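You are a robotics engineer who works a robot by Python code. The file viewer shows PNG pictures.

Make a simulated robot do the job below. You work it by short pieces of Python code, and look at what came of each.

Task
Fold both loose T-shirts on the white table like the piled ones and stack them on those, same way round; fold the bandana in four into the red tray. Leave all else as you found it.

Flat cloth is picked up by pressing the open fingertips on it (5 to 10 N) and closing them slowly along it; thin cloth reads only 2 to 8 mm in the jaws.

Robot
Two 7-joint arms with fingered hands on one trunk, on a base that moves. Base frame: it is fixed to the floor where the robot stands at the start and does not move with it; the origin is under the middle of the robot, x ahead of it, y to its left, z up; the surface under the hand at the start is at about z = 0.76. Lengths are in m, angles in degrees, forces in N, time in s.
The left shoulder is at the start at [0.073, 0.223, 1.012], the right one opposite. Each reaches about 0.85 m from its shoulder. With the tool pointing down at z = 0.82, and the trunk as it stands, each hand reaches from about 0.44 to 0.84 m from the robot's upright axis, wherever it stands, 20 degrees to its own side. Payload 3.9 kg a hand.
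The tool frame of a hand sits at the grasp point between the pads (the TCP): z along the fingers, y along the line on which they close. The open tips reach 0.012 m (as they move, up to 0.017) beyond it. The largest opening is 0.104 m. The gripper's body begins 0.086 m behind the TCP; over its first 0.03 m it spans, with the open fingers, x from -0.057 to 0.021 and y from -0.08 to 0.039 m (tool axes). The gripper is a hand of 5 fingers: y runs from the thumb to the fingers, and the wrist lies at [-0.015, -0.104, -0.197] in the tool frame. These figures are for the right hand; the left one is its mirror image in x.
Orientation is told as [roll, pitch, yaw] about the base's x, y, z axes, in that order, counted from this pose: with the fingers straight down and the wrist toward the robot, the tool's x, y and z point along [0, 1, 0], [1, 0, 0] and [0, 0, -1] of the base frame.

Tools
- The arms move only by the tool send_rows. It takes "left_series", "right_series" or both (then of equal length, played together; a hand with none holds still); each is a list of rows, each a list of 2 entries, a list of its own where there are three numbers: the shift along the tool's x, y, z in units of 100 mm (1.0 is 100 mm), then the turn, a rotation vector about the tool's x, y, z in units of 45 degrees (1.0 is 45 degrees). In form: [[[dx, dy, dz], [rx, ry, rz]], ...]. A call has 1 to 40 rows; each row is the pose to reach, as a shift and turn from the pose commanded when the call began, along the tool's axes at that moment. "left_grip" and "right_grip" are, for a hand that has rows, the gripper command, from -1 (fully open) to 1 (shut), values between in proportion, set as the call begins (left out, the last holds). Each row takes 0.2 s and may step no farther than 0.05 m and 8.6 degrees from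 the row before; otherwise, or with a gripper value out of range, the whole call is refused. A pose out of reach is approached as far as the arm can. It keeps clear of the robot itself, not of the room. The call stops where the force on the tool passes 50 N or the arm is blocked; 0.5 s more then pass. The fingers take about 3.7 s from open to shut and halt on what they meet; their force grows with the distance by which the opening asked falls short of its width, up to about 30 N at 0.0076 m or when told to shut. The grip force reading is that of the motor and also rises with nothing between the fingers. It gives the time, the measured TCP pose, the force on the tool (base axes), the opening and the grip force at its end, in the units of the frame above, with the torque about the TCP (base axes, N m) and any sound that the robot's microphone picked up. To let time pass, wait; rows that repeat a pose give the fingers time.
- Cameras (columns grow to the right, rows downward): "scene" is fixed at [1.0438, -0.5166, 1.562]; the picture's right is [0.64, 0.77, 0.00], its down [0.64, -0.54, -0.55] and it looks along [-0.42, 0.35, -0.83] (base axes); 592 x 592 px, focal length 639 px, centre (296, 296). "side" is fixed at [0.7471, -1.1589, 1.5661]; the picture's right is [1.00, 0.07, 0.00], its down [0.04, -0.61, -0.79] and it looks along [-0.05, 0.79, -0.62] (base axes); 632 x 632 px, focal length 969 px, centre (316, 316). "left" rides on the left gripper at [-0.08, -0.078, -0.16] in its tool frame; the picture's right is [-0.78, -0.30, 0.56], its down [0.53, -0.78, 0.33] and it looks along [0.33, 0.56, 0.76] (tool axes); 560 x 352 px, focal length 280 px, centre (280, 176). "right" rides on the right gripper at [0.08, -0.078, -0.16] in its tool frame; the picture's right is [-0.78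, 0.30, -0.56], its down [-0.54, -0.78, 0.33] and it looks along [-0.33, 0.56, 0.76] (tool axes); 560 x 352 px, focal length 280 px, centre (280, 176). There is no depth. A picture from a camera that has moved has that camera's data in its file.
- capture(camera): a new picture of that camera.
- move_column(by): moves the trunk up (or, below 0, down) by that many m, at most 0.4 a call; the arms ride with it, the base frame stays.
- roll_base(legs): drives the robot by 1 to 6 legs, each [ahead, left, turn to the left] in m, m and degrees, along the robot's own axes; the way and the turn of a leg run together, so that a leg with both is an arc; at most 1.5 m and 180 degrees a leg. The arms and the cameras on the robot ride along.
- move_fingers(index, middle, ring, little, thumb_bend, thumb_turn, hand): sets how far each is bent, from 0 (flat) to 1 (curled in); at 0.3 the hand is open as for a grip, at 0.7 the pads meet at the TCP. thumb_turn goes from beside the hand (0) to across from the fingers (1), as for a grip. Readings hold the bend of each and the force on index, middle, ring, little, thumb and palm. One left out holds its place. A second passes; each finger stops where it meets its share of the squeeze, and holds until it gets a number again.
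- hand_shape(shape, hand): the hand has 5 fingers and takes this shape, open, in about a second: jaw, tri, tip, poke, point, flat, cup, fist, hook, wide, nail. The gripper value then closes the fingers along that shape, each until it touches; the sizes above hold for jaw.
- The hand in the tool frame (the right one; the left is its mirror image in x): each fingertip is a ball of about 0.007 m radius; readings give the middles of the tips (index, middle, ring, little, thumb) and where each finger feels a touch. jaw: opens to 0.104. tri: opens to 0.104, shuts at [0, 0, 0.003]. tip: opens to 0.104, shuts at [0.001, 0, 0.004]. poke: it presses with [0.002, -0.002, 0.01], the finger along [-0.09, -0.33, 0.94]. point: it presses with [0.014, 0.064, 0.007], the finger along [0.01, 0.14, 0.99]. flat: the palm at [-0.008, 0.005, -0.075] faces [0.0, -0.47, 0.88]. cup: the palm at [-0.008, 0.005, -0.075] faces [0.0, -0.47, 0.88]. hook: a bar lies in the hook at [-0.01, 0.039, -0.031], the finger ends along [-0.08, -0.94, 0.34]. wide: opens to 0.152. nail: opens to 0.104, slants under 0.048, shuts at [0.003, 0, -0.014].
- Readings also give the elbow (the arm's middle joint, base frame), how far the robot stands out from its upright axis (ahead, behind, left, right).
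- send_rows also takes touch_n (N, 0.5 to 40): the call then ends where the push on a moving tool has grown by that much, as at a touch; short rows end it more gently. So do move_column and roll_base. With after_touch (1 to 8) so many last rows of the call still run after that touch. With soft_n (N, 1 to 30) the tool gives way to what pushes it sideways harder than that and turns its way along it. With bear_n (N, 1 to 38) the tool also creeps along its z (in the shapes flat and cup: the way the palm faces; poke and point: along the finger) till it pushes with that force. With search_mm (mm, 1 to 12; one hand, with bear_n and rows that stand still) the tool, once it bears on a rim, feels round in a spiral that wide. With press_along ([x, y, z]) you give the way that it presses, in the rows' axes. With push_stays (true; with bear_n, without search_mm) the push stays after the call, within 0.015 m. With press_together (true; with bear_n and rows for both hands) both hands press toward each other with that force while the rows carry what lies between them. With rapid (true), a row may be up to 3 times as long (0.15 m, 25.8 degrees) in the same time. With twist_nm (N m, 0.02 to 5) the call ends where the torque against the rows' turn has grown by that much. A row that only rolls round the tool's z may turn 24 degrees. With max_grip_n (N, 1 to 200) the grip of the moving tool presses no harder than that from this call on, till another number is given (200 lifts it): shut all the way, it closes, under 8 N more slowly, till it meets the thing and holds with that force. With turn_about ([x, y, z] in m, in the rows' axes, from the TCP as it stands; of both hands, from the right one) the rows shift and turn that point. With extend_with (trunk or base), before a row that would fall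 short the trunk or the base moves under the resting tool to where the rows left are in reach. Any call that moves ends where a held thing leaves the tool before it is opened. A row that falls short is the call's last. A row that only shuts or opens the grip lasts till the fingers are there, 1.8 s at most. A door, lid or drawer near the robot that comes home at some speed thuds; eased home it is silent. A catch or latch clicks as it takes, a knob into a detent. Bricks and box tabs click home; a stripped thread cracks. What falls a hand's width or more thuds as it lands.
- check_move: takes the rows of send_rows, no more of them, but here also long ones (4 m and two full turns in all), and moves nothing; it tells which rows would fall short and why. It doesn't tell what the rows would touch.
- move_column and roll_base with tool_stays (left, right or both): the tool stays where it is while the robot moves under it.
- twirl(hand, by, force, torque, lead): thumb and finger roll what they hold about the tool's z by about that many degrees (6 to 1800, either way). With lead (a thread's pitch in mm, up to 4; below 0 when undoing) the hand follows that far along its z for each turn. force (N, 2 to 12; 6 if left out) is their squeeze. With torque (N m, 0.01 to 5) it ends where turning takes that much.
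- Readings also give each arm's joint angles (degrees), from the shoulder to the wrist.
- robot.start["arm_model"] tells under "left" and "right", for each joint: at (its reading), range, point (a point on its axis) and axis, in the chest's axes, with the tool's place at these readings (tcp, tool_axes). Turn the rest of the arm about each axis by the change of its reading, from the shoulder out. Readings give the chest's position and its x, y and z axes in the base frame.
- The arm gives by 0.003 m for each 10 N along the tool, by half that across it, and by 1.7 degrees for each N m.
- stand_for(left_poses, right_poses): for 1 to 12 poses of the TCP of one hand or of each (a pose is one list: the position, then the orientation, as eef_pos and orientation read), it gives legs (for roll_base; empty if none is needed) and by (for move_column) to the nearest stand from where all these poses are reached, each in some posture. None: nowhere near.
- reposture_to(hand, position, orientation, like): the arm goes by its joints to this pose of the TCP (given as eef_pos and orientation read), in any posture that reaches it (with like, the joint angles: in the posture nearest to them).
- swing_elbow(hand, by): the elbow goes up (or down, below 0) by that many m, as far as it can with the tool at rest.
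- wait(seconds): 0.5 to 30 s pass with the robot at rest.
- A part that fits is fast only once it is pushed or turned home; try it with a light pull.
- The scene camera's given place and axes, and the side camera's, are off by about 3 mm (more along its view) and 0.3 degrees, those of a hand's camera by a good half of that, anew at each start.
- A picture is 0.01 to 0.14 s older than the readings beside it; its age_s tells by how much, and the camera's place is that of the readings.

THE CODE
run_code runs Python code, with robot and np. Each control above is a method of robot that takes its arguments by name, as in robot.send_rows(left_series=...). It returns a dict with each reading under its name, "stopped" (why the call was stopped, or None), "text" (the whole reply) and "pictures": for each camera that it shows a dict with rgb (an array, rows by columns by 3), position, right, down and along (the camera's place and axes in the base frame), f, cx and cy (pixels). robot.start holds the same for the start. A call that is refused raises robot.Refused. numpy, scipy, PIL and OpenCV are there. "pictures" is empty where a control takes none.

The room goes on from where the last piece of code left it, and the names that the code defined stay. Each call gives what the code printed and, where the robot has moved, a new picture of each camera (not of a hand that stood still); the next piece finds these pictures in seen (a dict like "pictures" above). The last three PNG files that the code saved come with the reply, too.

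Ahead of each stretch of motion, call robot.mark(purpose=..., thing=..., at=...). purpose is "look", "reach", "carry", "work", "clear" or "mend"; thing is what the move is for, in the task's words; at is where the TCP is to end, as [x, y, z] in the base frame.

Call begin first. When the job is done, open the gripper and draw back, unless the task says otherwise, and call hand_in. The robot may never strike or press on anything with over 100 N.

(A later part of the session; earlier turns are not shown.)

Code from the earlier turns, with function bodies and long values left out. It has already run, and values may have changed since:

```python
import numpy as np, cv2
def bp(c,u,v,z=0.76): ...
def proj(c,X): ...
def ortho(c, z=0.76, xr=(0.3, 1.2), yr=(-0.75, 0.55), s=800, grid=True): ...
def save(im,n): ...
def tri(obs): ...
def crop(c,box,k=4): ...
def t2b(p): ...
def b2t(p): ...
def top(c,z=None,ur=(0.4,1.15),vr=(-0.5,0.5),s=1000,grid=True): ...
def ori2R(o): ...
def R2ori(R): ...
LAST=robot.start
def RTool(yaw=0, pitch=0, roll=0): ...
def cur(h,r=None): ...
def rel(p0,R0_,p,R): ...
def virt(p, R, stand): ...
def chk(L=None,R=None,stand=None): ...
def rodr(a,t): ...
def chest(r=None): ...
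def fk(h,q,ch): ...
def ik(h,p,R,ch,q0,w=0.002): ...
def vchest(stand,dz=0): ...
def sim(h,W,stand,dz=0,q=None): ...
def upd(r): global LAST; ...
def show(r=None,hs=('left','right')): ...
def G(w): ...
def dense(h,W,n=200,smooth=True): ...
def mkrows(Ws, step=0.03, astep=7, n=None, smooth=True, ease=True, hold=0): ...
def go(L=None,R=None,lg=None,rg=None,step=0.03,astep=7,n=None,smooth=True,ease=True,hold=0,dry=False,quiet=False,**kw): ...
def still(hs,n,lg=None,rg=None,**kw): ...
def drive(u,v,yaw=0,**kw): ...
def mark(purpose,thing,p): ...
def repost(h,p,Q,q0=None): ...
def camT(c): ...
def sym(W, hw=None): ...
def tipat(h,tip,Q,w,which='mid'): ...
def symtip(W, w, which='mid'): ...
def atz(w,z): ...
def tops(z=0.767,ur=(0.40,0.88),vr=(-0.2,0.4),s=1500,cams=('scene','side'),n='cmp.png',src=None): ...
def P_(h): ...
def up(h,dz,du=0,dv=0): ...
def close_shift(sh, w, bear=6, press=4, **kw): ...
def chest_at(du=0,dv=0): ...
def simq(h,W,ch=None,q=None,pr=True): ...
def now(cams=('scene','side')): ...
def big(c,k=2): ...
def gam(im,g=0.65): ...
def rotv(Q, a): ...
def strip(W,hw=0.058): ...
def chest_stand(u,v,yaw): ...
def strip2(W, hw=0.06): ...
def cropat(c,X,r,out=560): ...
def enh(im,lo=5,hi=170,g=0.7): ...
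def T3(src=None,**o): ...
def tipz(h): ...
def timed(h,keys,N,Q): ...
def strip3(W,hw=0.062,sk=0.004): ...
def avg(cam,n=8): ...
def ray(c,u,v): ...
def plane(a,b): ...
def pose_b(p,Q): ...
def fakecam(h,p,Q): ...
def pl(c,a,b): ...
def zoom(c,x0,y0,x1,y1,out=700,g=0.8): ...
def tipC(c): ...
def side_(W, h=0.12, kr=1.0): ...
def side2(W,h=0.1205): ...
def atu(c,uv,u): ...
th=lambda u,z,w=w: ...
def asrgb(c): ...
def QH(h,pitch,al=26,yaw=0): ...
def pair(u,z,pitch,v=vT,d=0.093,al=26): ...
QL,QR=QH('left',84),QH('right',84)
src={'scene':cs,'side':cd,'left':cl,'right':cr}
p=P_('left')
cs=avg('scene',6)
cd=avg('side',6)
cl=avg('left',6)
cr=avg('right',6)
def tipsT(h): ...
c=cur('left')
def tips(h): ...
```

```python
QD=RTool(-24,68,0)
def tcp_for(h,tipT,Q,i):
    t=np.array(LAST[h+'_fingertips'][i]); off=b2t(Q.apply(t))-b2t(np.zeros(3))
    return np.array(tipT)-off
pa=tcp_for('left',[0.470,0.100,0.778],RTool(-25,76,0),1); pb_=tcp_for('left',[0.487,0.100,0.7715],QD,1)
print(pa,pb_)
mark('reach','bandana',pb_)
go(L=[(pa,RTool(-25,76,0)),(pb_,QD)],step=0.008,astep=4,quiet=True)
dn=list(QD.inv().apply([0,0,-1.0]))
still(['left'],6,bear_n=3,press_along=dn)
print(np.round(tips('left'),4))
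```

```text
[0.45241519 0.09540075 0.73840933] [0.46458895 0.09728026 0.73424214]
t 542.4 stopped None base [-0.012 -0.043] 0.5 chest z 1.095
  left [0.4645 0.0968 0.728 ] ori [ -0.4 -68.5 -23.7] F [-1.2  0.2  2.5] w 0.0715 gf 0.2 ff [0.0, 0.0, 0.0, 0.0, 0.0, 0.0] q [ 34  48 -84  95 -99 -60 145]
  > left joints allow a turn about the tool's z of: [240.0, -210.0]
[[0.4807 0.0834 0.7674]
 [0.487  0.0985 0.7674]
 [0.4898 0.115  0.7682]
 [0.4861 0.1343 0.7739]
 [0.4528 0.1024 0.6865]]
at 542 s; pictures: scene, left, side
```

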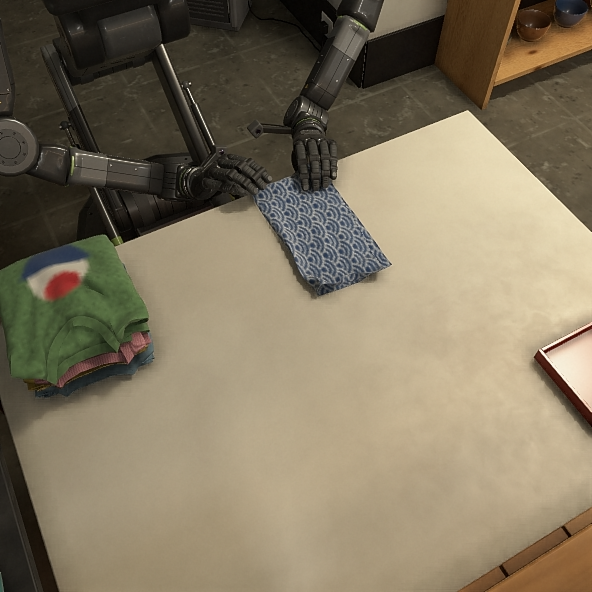

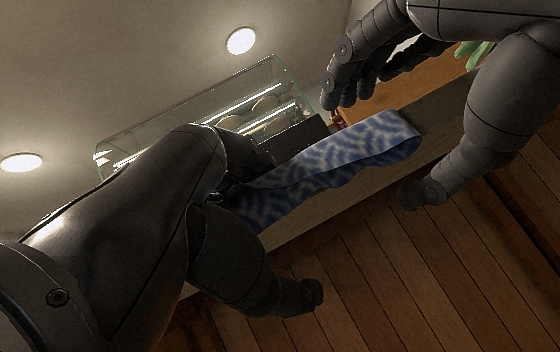

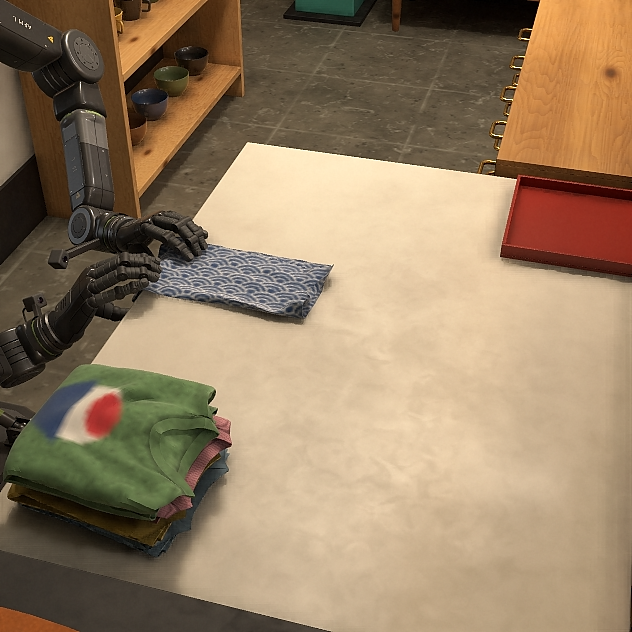

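```python
p=P_('left')
mark('work','bandana',p+np.array([-0.02,0,0]))
go(L=[(p+np.array([-0.020,0,0]),QD)],step=0.004,bear_n=3,press_along=dn)
cs=avg('scene',6); cd=avg('side',6); cl=avg('left',6); cr=avg('right',6)
save(zoom(cl,160,60,500,330,1000,0.6),'a.png')
save(zoom(cr,40,80,360,330,1000,0.6),'b.png')
save(zoom(cd,90,190,350,350,1000,0.7),'c.png')
```

```text
t 544.2 stopped None base [-0.012 -0.043] 0.5 chest z 1.095
  left [0.4452 0.097  0.7295] ori [ -0.8 -68.1 -23.2] F [0.8 0.5 3.9] w 0.0703 gf 0.0 ff [0.1, 0.2, 0.0, 0.1, 0.0, 0.0] q [ 32  49 -84  99 -99 -61 142]
  > left joints allow a turn about the tool's z of: [240.0, -210.0]
at 544 s; pictures: scene, left, side, a.png, b.png, c.png
```

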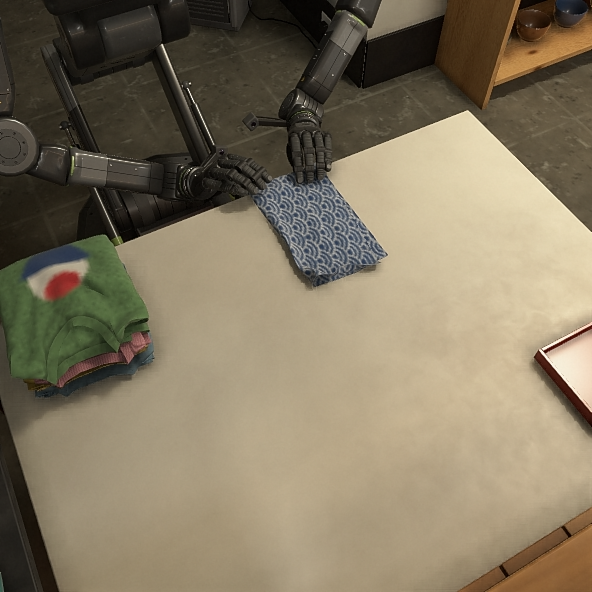

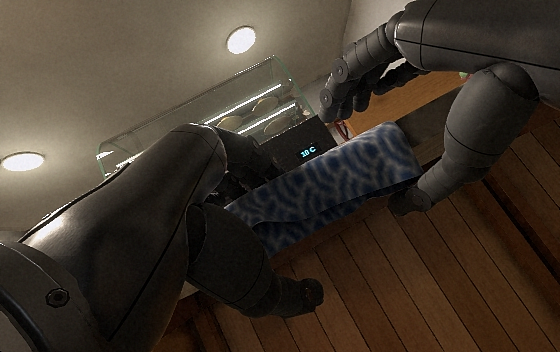

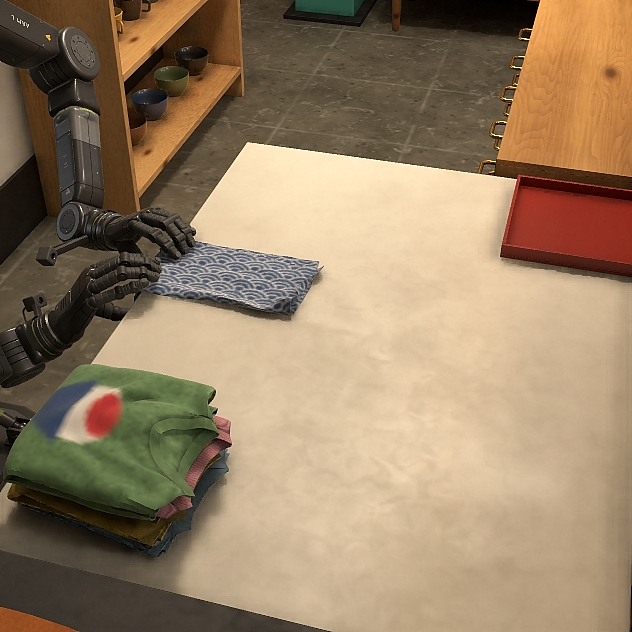

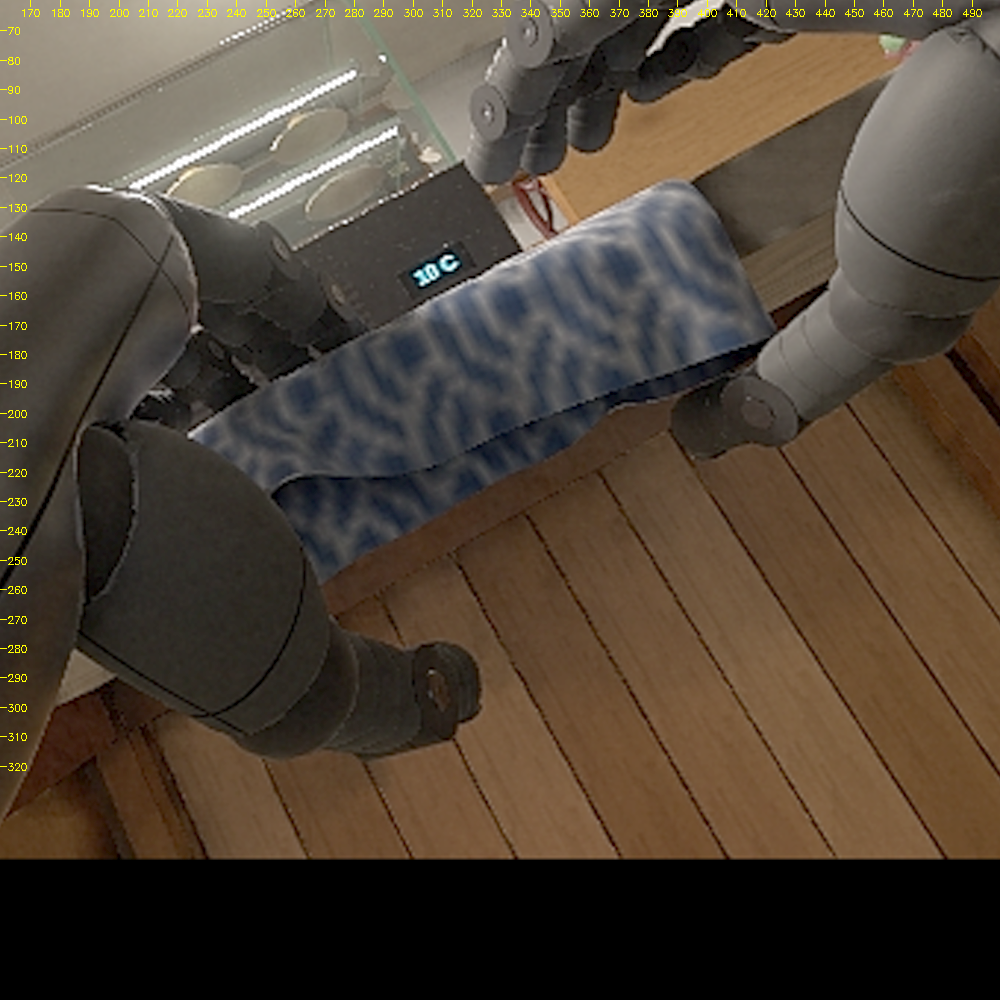

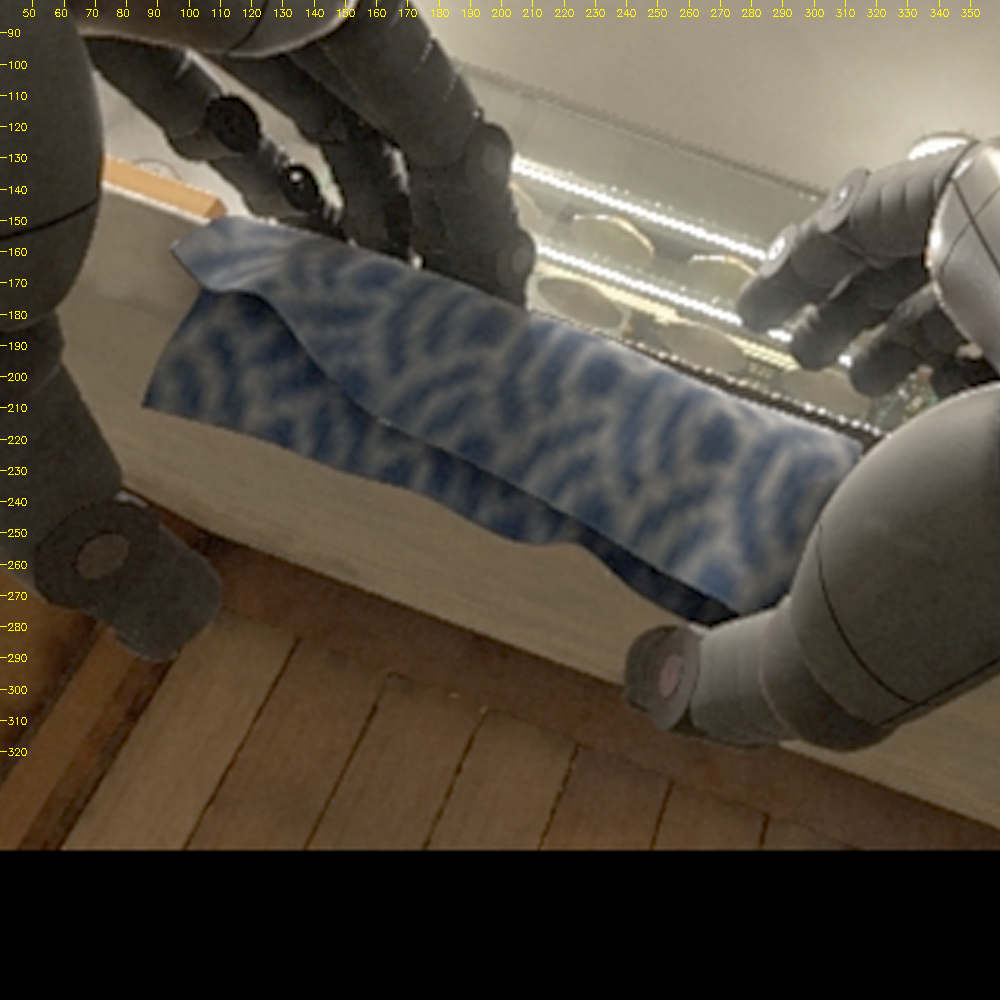

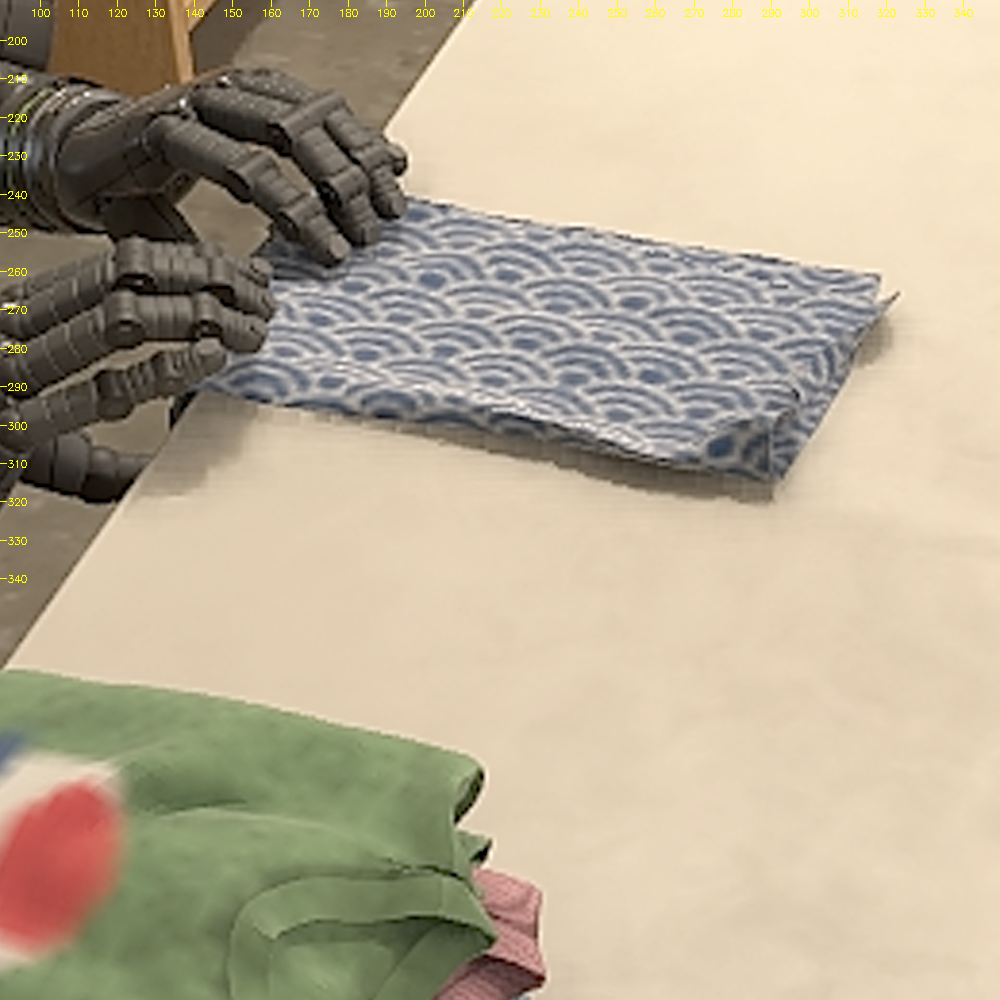

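```python
vL,vR=0.110,0.018
mark('reach','bandana',np.array([0.430,vL,0.776]))
pr=P_('right')
go(L=[(np.array([0.448,0.101,0.739]),RTool(-24.5,73,0)),(np.array([0.456,vL,0.748]),QL),(np.array([0.452,vL,0.760]),QL),(np.array([0.437,vL,0.764]),QL),(np.array([0.430,vL,0.776]),QL)],
   R=[(pr+np.array([0.001,0,0.001]),QR),(np.array([0.453,vR,0.753]),QR),(np.array([0.452,vR,0.760]),QR),(np.array([0.437,vR,0.764]),QR),(np.array([0.430,vR,0.776]),QR)],step=0.006,astep=4)
cs=avg('scene',6); cd=avg('side',6); cl=avg('left',6); cr=avg('right',6)
save(zoom(cl,180,120,520,351,1000,0.6),'a.png')
save(zoom(cr,40,120,380,351,1000,0.6),'b.png')
save(zoom(cd,70,190,230,350,900,0.7),'c.png')
print(np.round(tips('left'),4)); print(np.round(tips('right'),4))
```

```text
t 547.5 stopped None base [-0.012 -0.043] 0.5 chest z 1.0949
  left [0.4302 0.1098 0.7749] ori [-23.4 -83.4  -2.6] F [-0.3 -0.2 -0.3] w 0.0702 gf 0.0 ff [0.0, 0.0, 0.0, 0.0, 0.0, 0.1] q [  31   49  -84   95 -111  -75  152]
  right [0.4307 0.0186 0.7762] ori [ 27.5 -84.2  -1.5] F [ 1.9  3.  -0.5] w 0.0689 gf 0.1 ff [0.0, 0.0, 0.0, 0.1, 0.0, 0.0] q [ 39  18 -96  85 -99 -78 130]
  > left joints allow a turn about the tool's z of: [170.0, -50.0]
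  > right joints allow a turn about the tool's z of: [100.0, -200.0]
[[0.4359 0.1026 0.8167]
 [0.4428 0.1177 0.8154]
 [0.4483 0.135  0.8165]
 [0.4427 0.1537 0.8184]
 [0.4282 0.1091 0.7314]]
[[ 0.4357  0.0253  0.8181]
 [ 0.4433  0.0103  0.8171]
 [ 0.4467 -0.0069  0.8164]
 [ 0.4415 -0.0252  0.8201]
 [ 0.4283  0.0202  0.7341]]
at 548 s; pictures: scene, right, left, side, a.png, b.png, c.png
```

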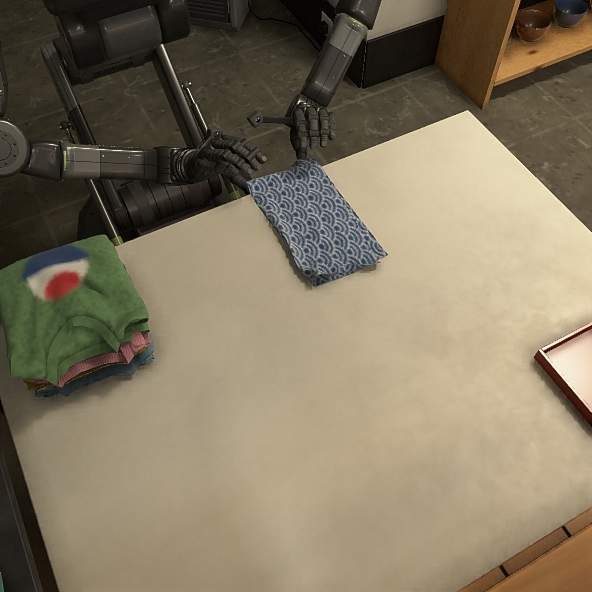

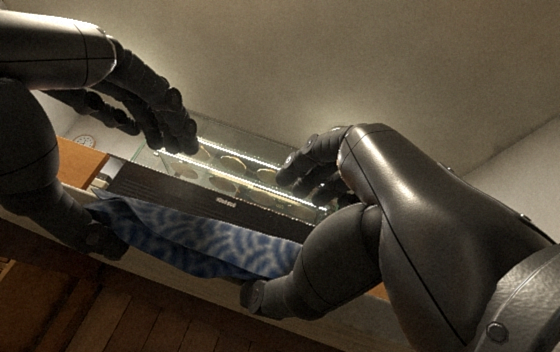

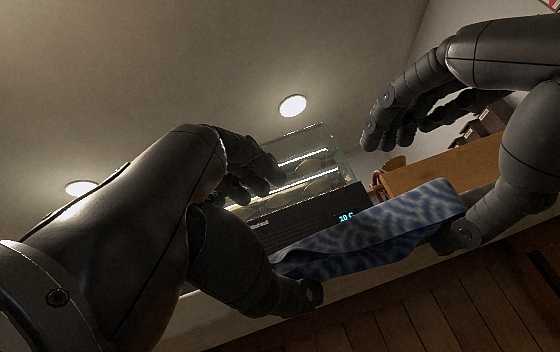

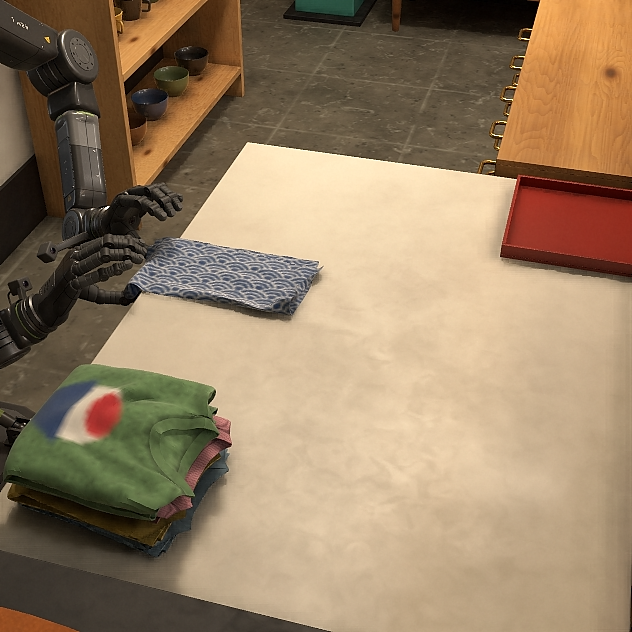

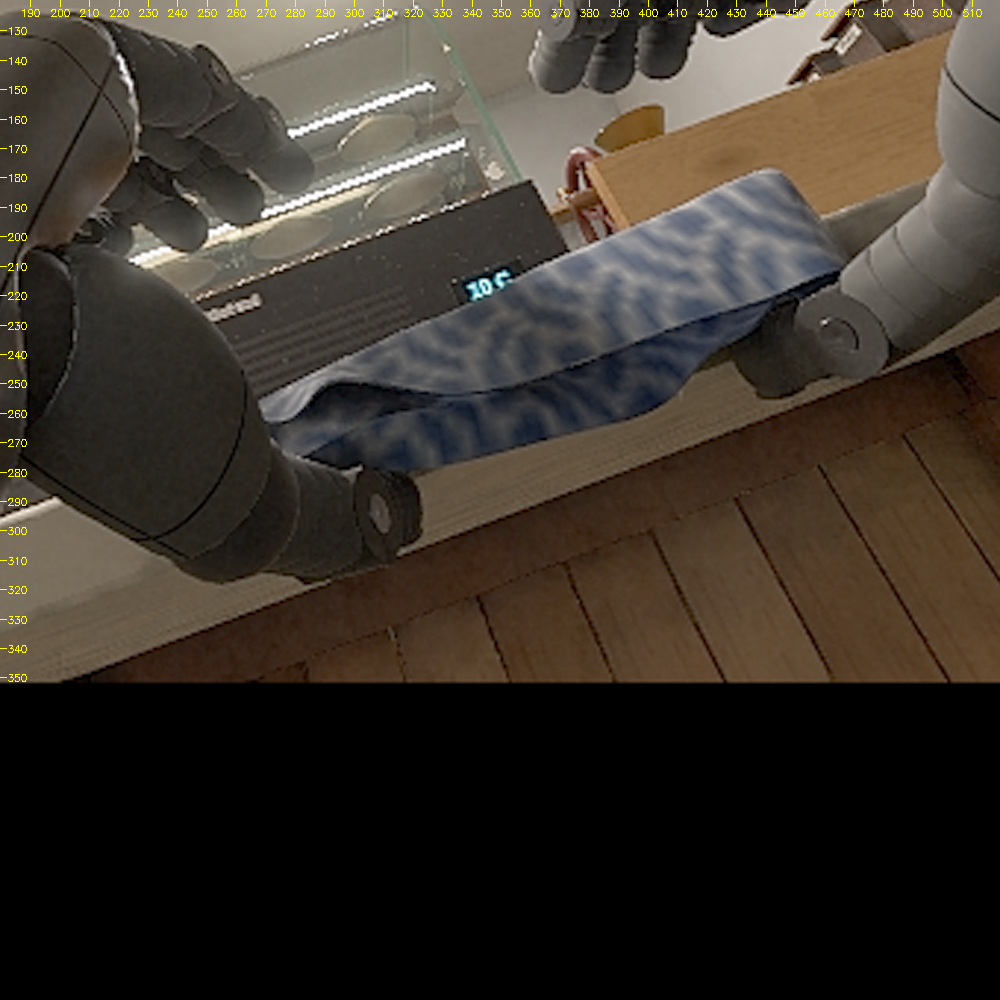

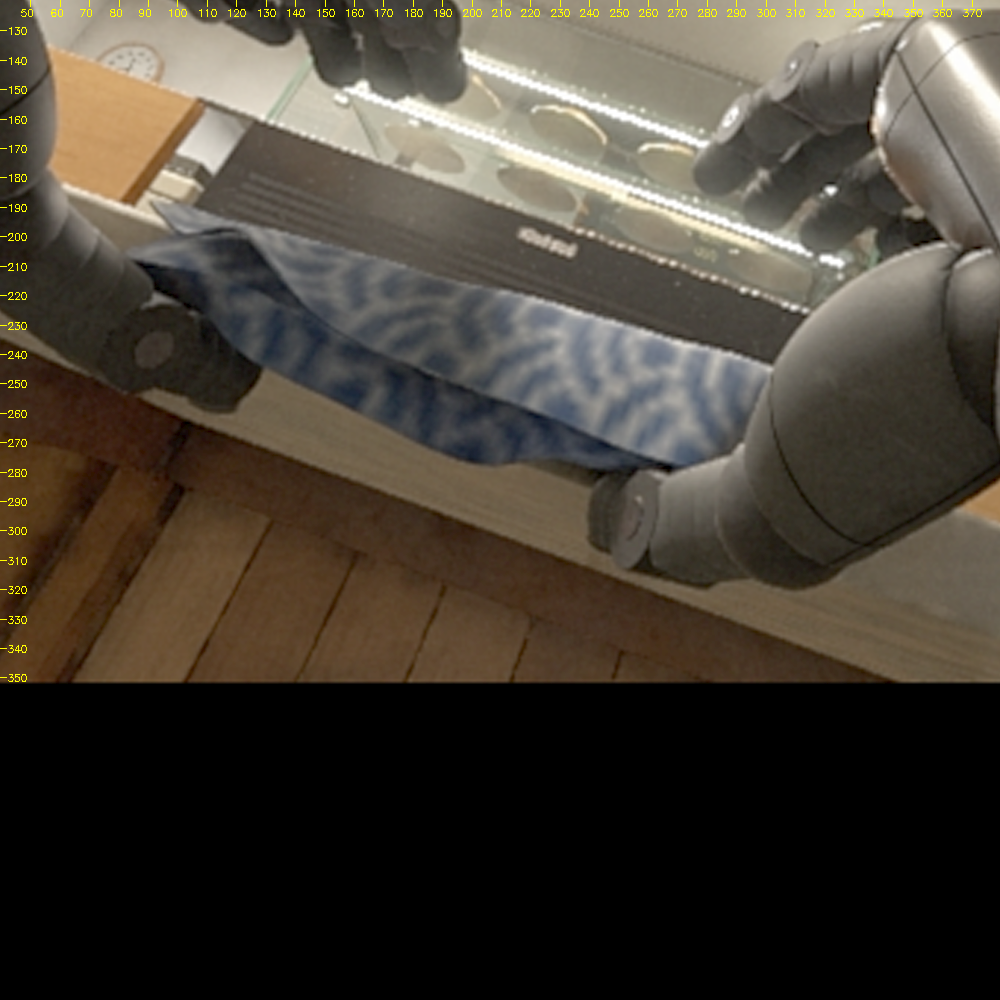

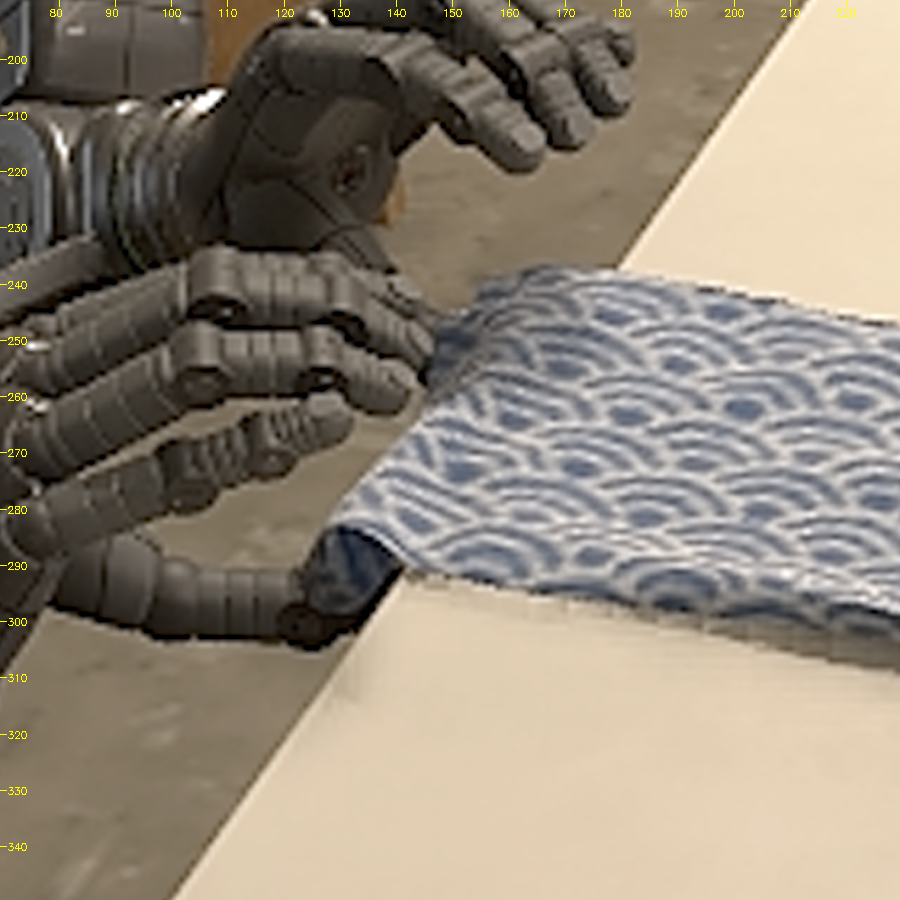

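```python
mark('reach','bandana',np.array([0.422,vL,0.776]))
go(L=[(np.array([0.423,vL,0.7765]),QL)],R=[(np.array([0.414,vR-0.002,0.7765]),QR)],n=7,lg=G(0.028),rg=G(0.028),ease=False)
cs=avg('scene',6); cd=avg('side',6); cl=avg('left',6); cr=avg('right',6)
save(zoom(cl,180,120,520,351,1000,0.6),'a.png')
save(zoom(cr,40,120,380,351,1000,0.6),'b.png')
save(zoom(cd,70,190,230,350,900,0.7),'c.png')
print(np.round(tips('left'),4)); print(np.round(tips('right'),4))
```

```text
t 549.3 stopped None base [-0.012 -0.043] 0.5 chest z 1.0949
  left [0.4227 0.1094 0.7765] ori [-26.1 -83.9   0. ] F [-0.4 -0.2 -0.4] w 0.0279 gf 0.0 ff [0.0, 0.0, 0.0, 0.1, 0.0, 0.1] q [  30   49  -84   96 -112  -76  152]
  right [0.4145 0.0167 0.7762] ori [ 29.1 -83.7  -3.1] F [ 1.6  2.9 -0.2] w 0.0288 gf 0.0 ff [0.0, 0.0, 0.0, 0.1, 0.1, 0.0] q [ 38  19 -96  88 -99 -79 128]
  > left joints allow a turn about the tool's z of: [170.0, -50.0]
  > right joints allow a turn about the tool's z of: [100.0, -260.0]
[[0.4255 0.1024 0.7976]
 [0.4325 0.1176 0.7965]
 [0.4385 0.1337 0.7964]
 [0.4326 0.1528 0.7988]
 [0.4234 0.1084 0.7545]]
[[ 0.4177  0.0238  0.7969]
 [ 0.425   0.0083  0.7962]
 [ 0.4294 -0.0096  0.796 ]
 [ 0.4252 -0.0274  0.7973]
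 [ 0.4145  0.0185  0.7545]]
at 549 s; pictures: scene, right, left, side, a.png, b.png, c.png
```

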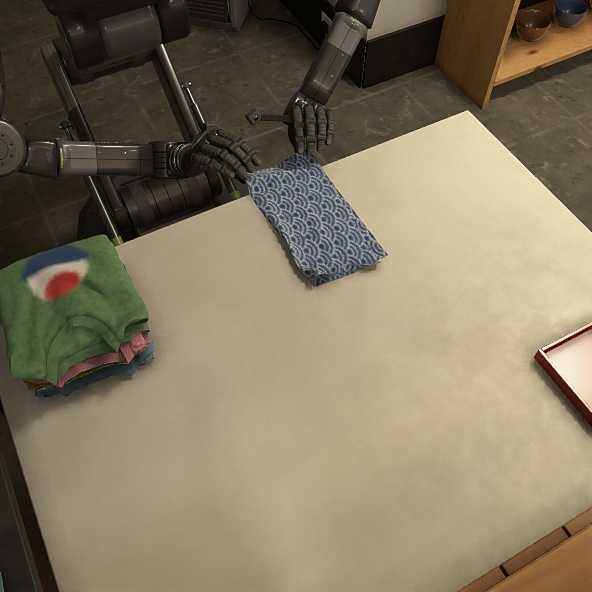

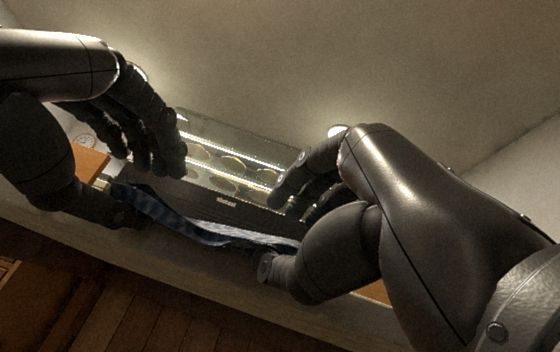

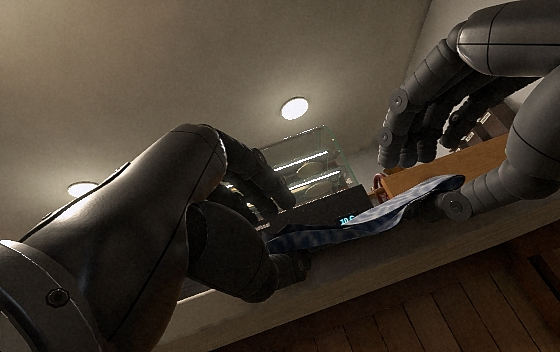

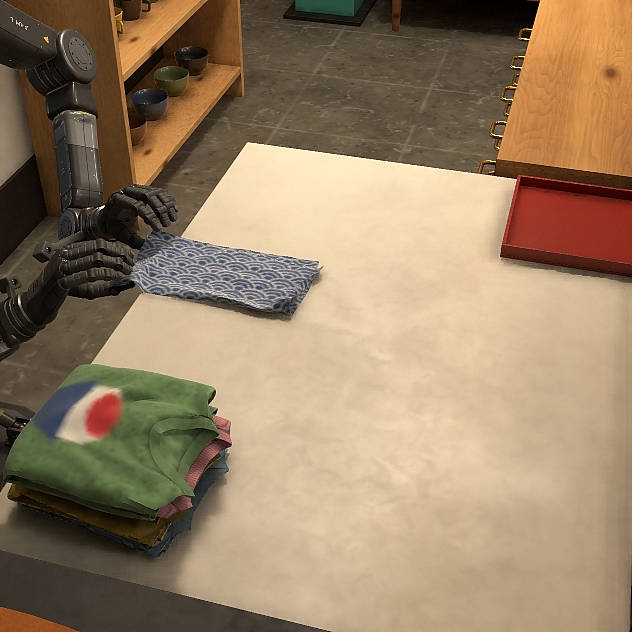

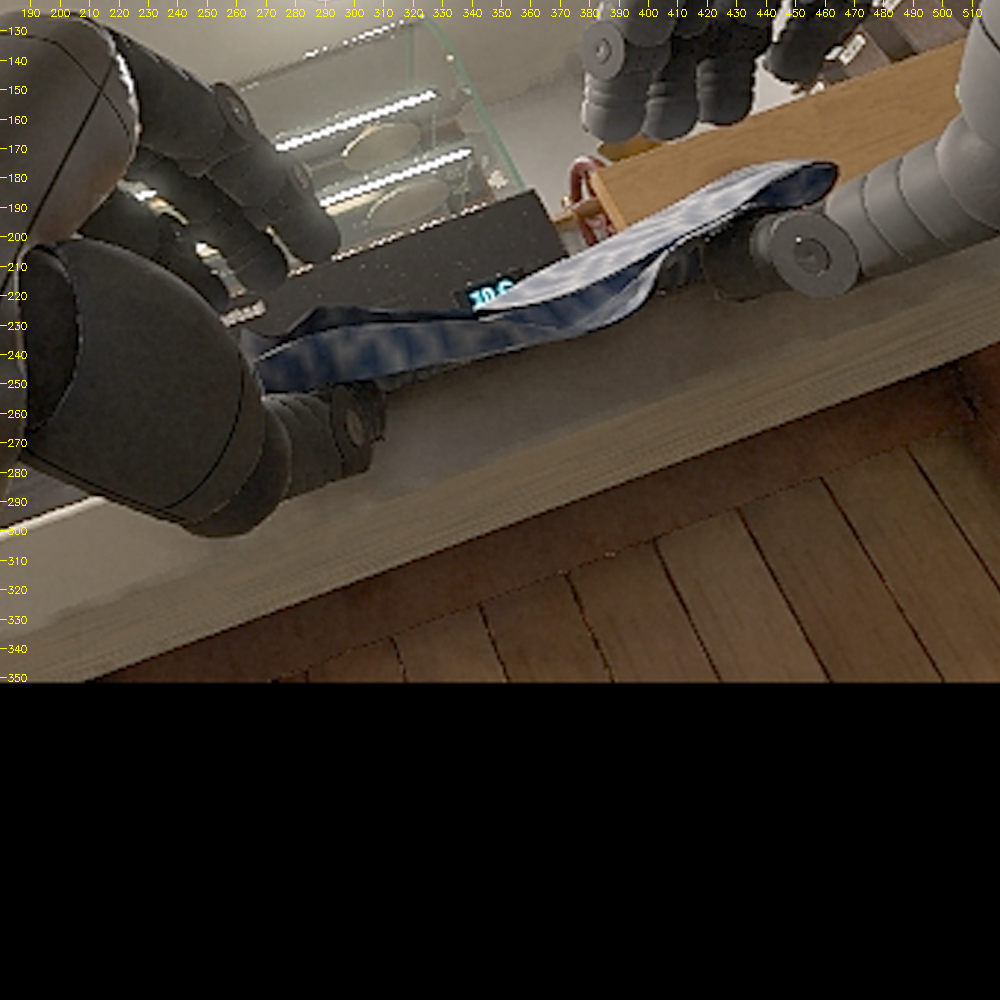

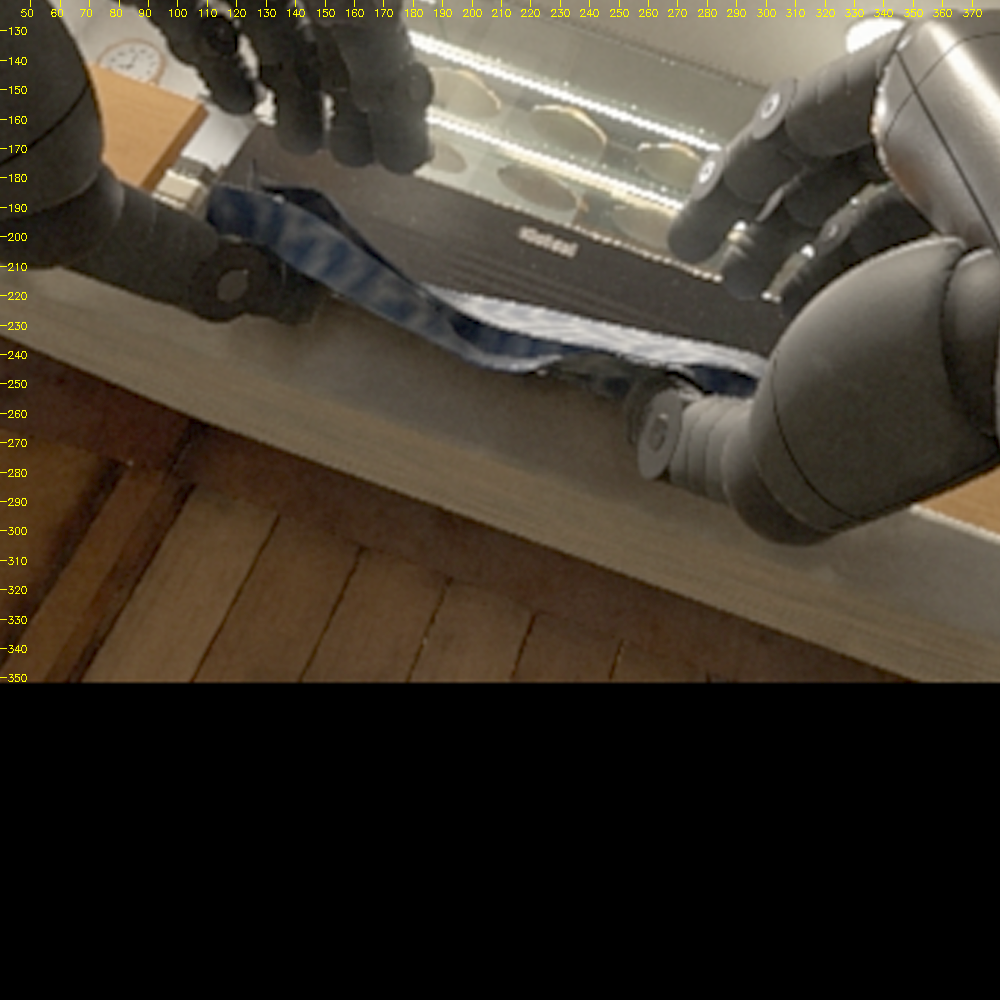

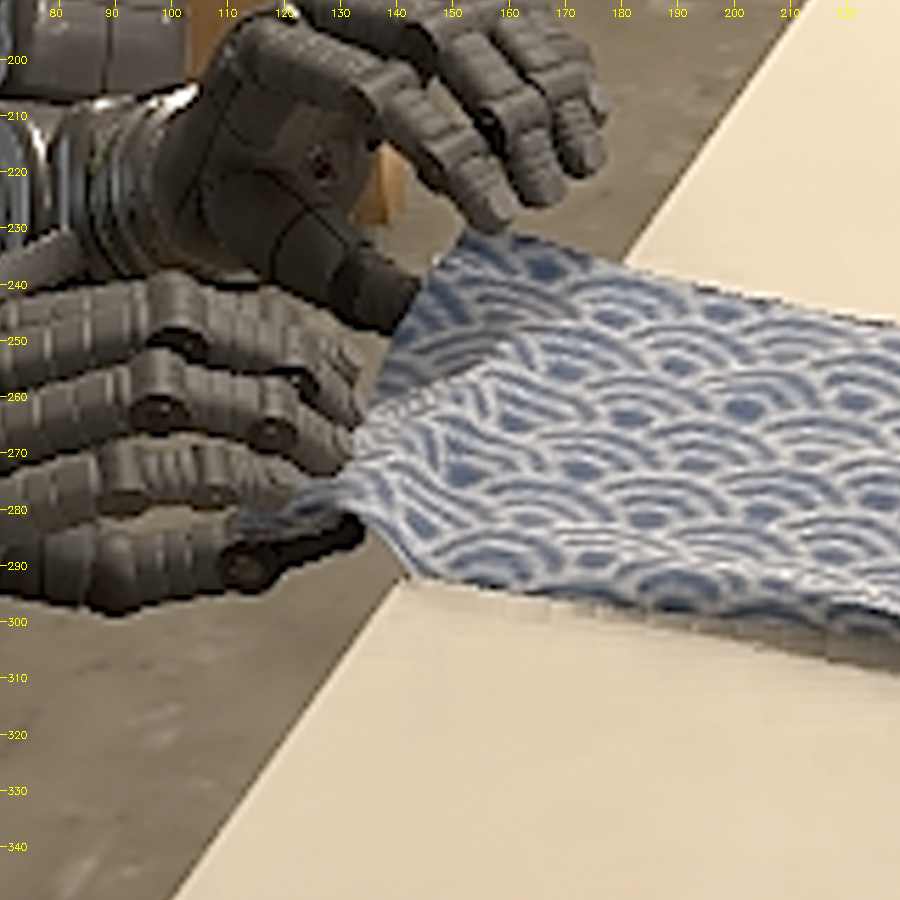

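```python
src={'scene':cs,'side':cd,'left':cl,'right':cr}
print('top open corner',T3(src,right=(126,174),side=(155,230)))
print('wave',T3(src,right=(141,183),left=(289,223)))
print('fold corner',T3(src,left=(464,178),side=(110,282)))
print('bottom mid',T3(src,left=(385,230),right=(213,245)))
save(top(cs,0.775,(0.36,0.50),(-0.04,0.18),4000),'a.png')
save(top(cd,0.775,(0.36,0.50),(-0.04,0.18),4000),'b.png')
```

```text
[0.41  0.126 0.777] [[-0.1, -1.6], [0.3, 0.7]]
top open corner [0.40965045 0.125519   0.77740181]
[0.398 0.107 0.771] [[0.1, -0.2], [0.1, 0.2]]
wave [0.39814648 0.10657642 0.77058025]
[0.388 0.009 0.758] [[-4.0, -0.6], [-0.6, 1.2]]
fold corner [0.38795736 0.00862297 0.75843528]
[0.415 0.052 0.752] [[-0.7, -1.4], [-0.6, 1.4]]
bottom mid [0.41497424 0.05159969 0.75174136]
at 549 s; pictures: a.png, b.png
```

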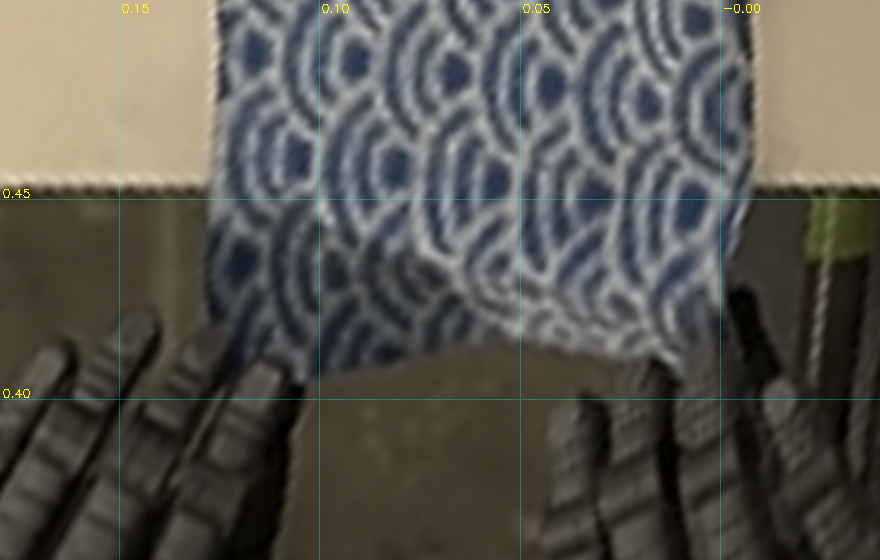

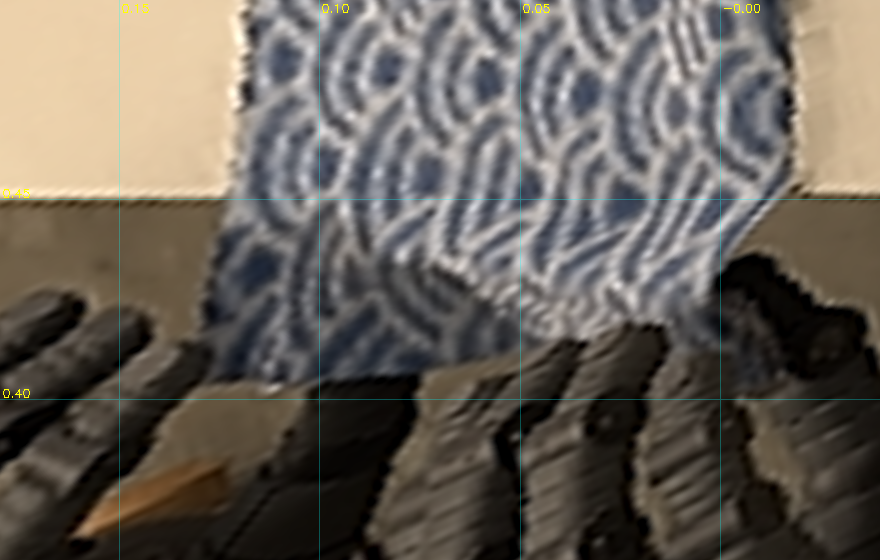

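```python
go(L=[(np.array([0.426,0.108,0.7765]),QL)],R=[(np.array([0.420,0.018,0.7765]),QR)],n=5,hold=4,lg=1.0,rg=1.0,max_grip_n=14,ease=False)
print(LAST['left_fingertips']); print(LAST['right_fingertips'])
mark('carry','bandana',np.array([0.48,0.108,0.87]))
def pr2(u,z,pitch,v=0.063,d=0.092,al=26,dl=0.0):
    # dl: left hand further along the cloth
    return (np.array([u,v+d/2,z-dl]),QH('left',pitch,al)),(np.array([u,v-d/2,z]),QH('right',pitch,al))
WL=[(np.array([0.432,0.108,0.81]),QH('left',76)),(np.array([0.462,0.109,0.865]),QH('left',58))]
WRr=[(np.array([0.427,0.018,0.812]),QH('right',76)),(np.array([0.458,0.017,0.869]),QH('right',58))]
go(L=WL,R=WRr,step=0.016,astep=5)
cs=avg('scene',6); cd=avg('side',6); cl=avg('left',6); cr=avg('right',6)
save(zoom(cl,180,100,520,351,1000,0.6),'a.png')
save(zoom(cr,40,100,380,351,1000,0.6),'b.png')
save(zoom(cd,100,140,340,340,1000,0.7),'c.png')
```

```text
t 551.5 stopped None base [-0.012 -0.043] 0.5 chest z 1.0949
  left [0.4256 0.1083 0.777 ] ori [-24.7 -84.6  -1.4] F [-0.5 -1.2 -0.7] w 0.0 gf 13.7 ff [0.0, 0.0, 0.0, 0.0, 0.1, 0.1] q [  31   48  -84   95 -112  -76  152]
  right [0.4202 0.0187 0.7762] ori [ 26.4 -84.2  -0.4] F [ 1.9  4.3 -0.6] w 0.0 gf 14.0 ff [0.1, 0.0, 0.0, 0.0, 0.1, 0.1] q [  38   19  -96   87 -100  -79  128]
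  > left joints allow a turn about the tool's z of: [170.0, -50.0]
  > right joints allow a turn about the tool's z of: [100.0, -200.0]
[[-0.0071, 0.0023, 0.0035], [0.0107, 0.0033, 0.0043], [0.0278, 0.0, 0.0004], [0.0426, 0.0019, -0.0124], [0.0029, -0.0064, 0.0042]]
[[0.003, 0.0033, 0.0043], [-0.0127, -0.0001, 0.0045], [-0.0277, 0.0001, 0.0001], [-0.043, 0.0026, -0.0126], [-0.0013, -0.0085, 0.004]]
t 553.6 stopped None base [-0.012 -0.043] 0.5 chest z 1.0946
  left [0.4631 0.1088 0.8639] ori [-26.5 -57.7   0.9] F [-0.2 -2.4 -0.4] w 0.0 gf 13.6 ff [0.0, 0.0, 0.1, 0.0, 0.0, 0.1] q [ 41  63 -76 126 -65 -50 130]
  right [0.4592 0.0193 0.8685] ori [ 25.5 -58.1   0.5] F [ 2.   4.5 -0.1] w 0.0 gf 13.6 ff [0.1, 0.0, 0.1, 0.0, 0.1, 0.0] q [ 46  24 -83 117 -54 -66 100]
  > left joints allow a turn about the tool's z of: [80.0, -130.0]
  > right joints allow a turn about the tool's z of: [80.0, -160.0]
at 554 s; pictures: scene, right, left, side, a.png, b.png, c.png
```

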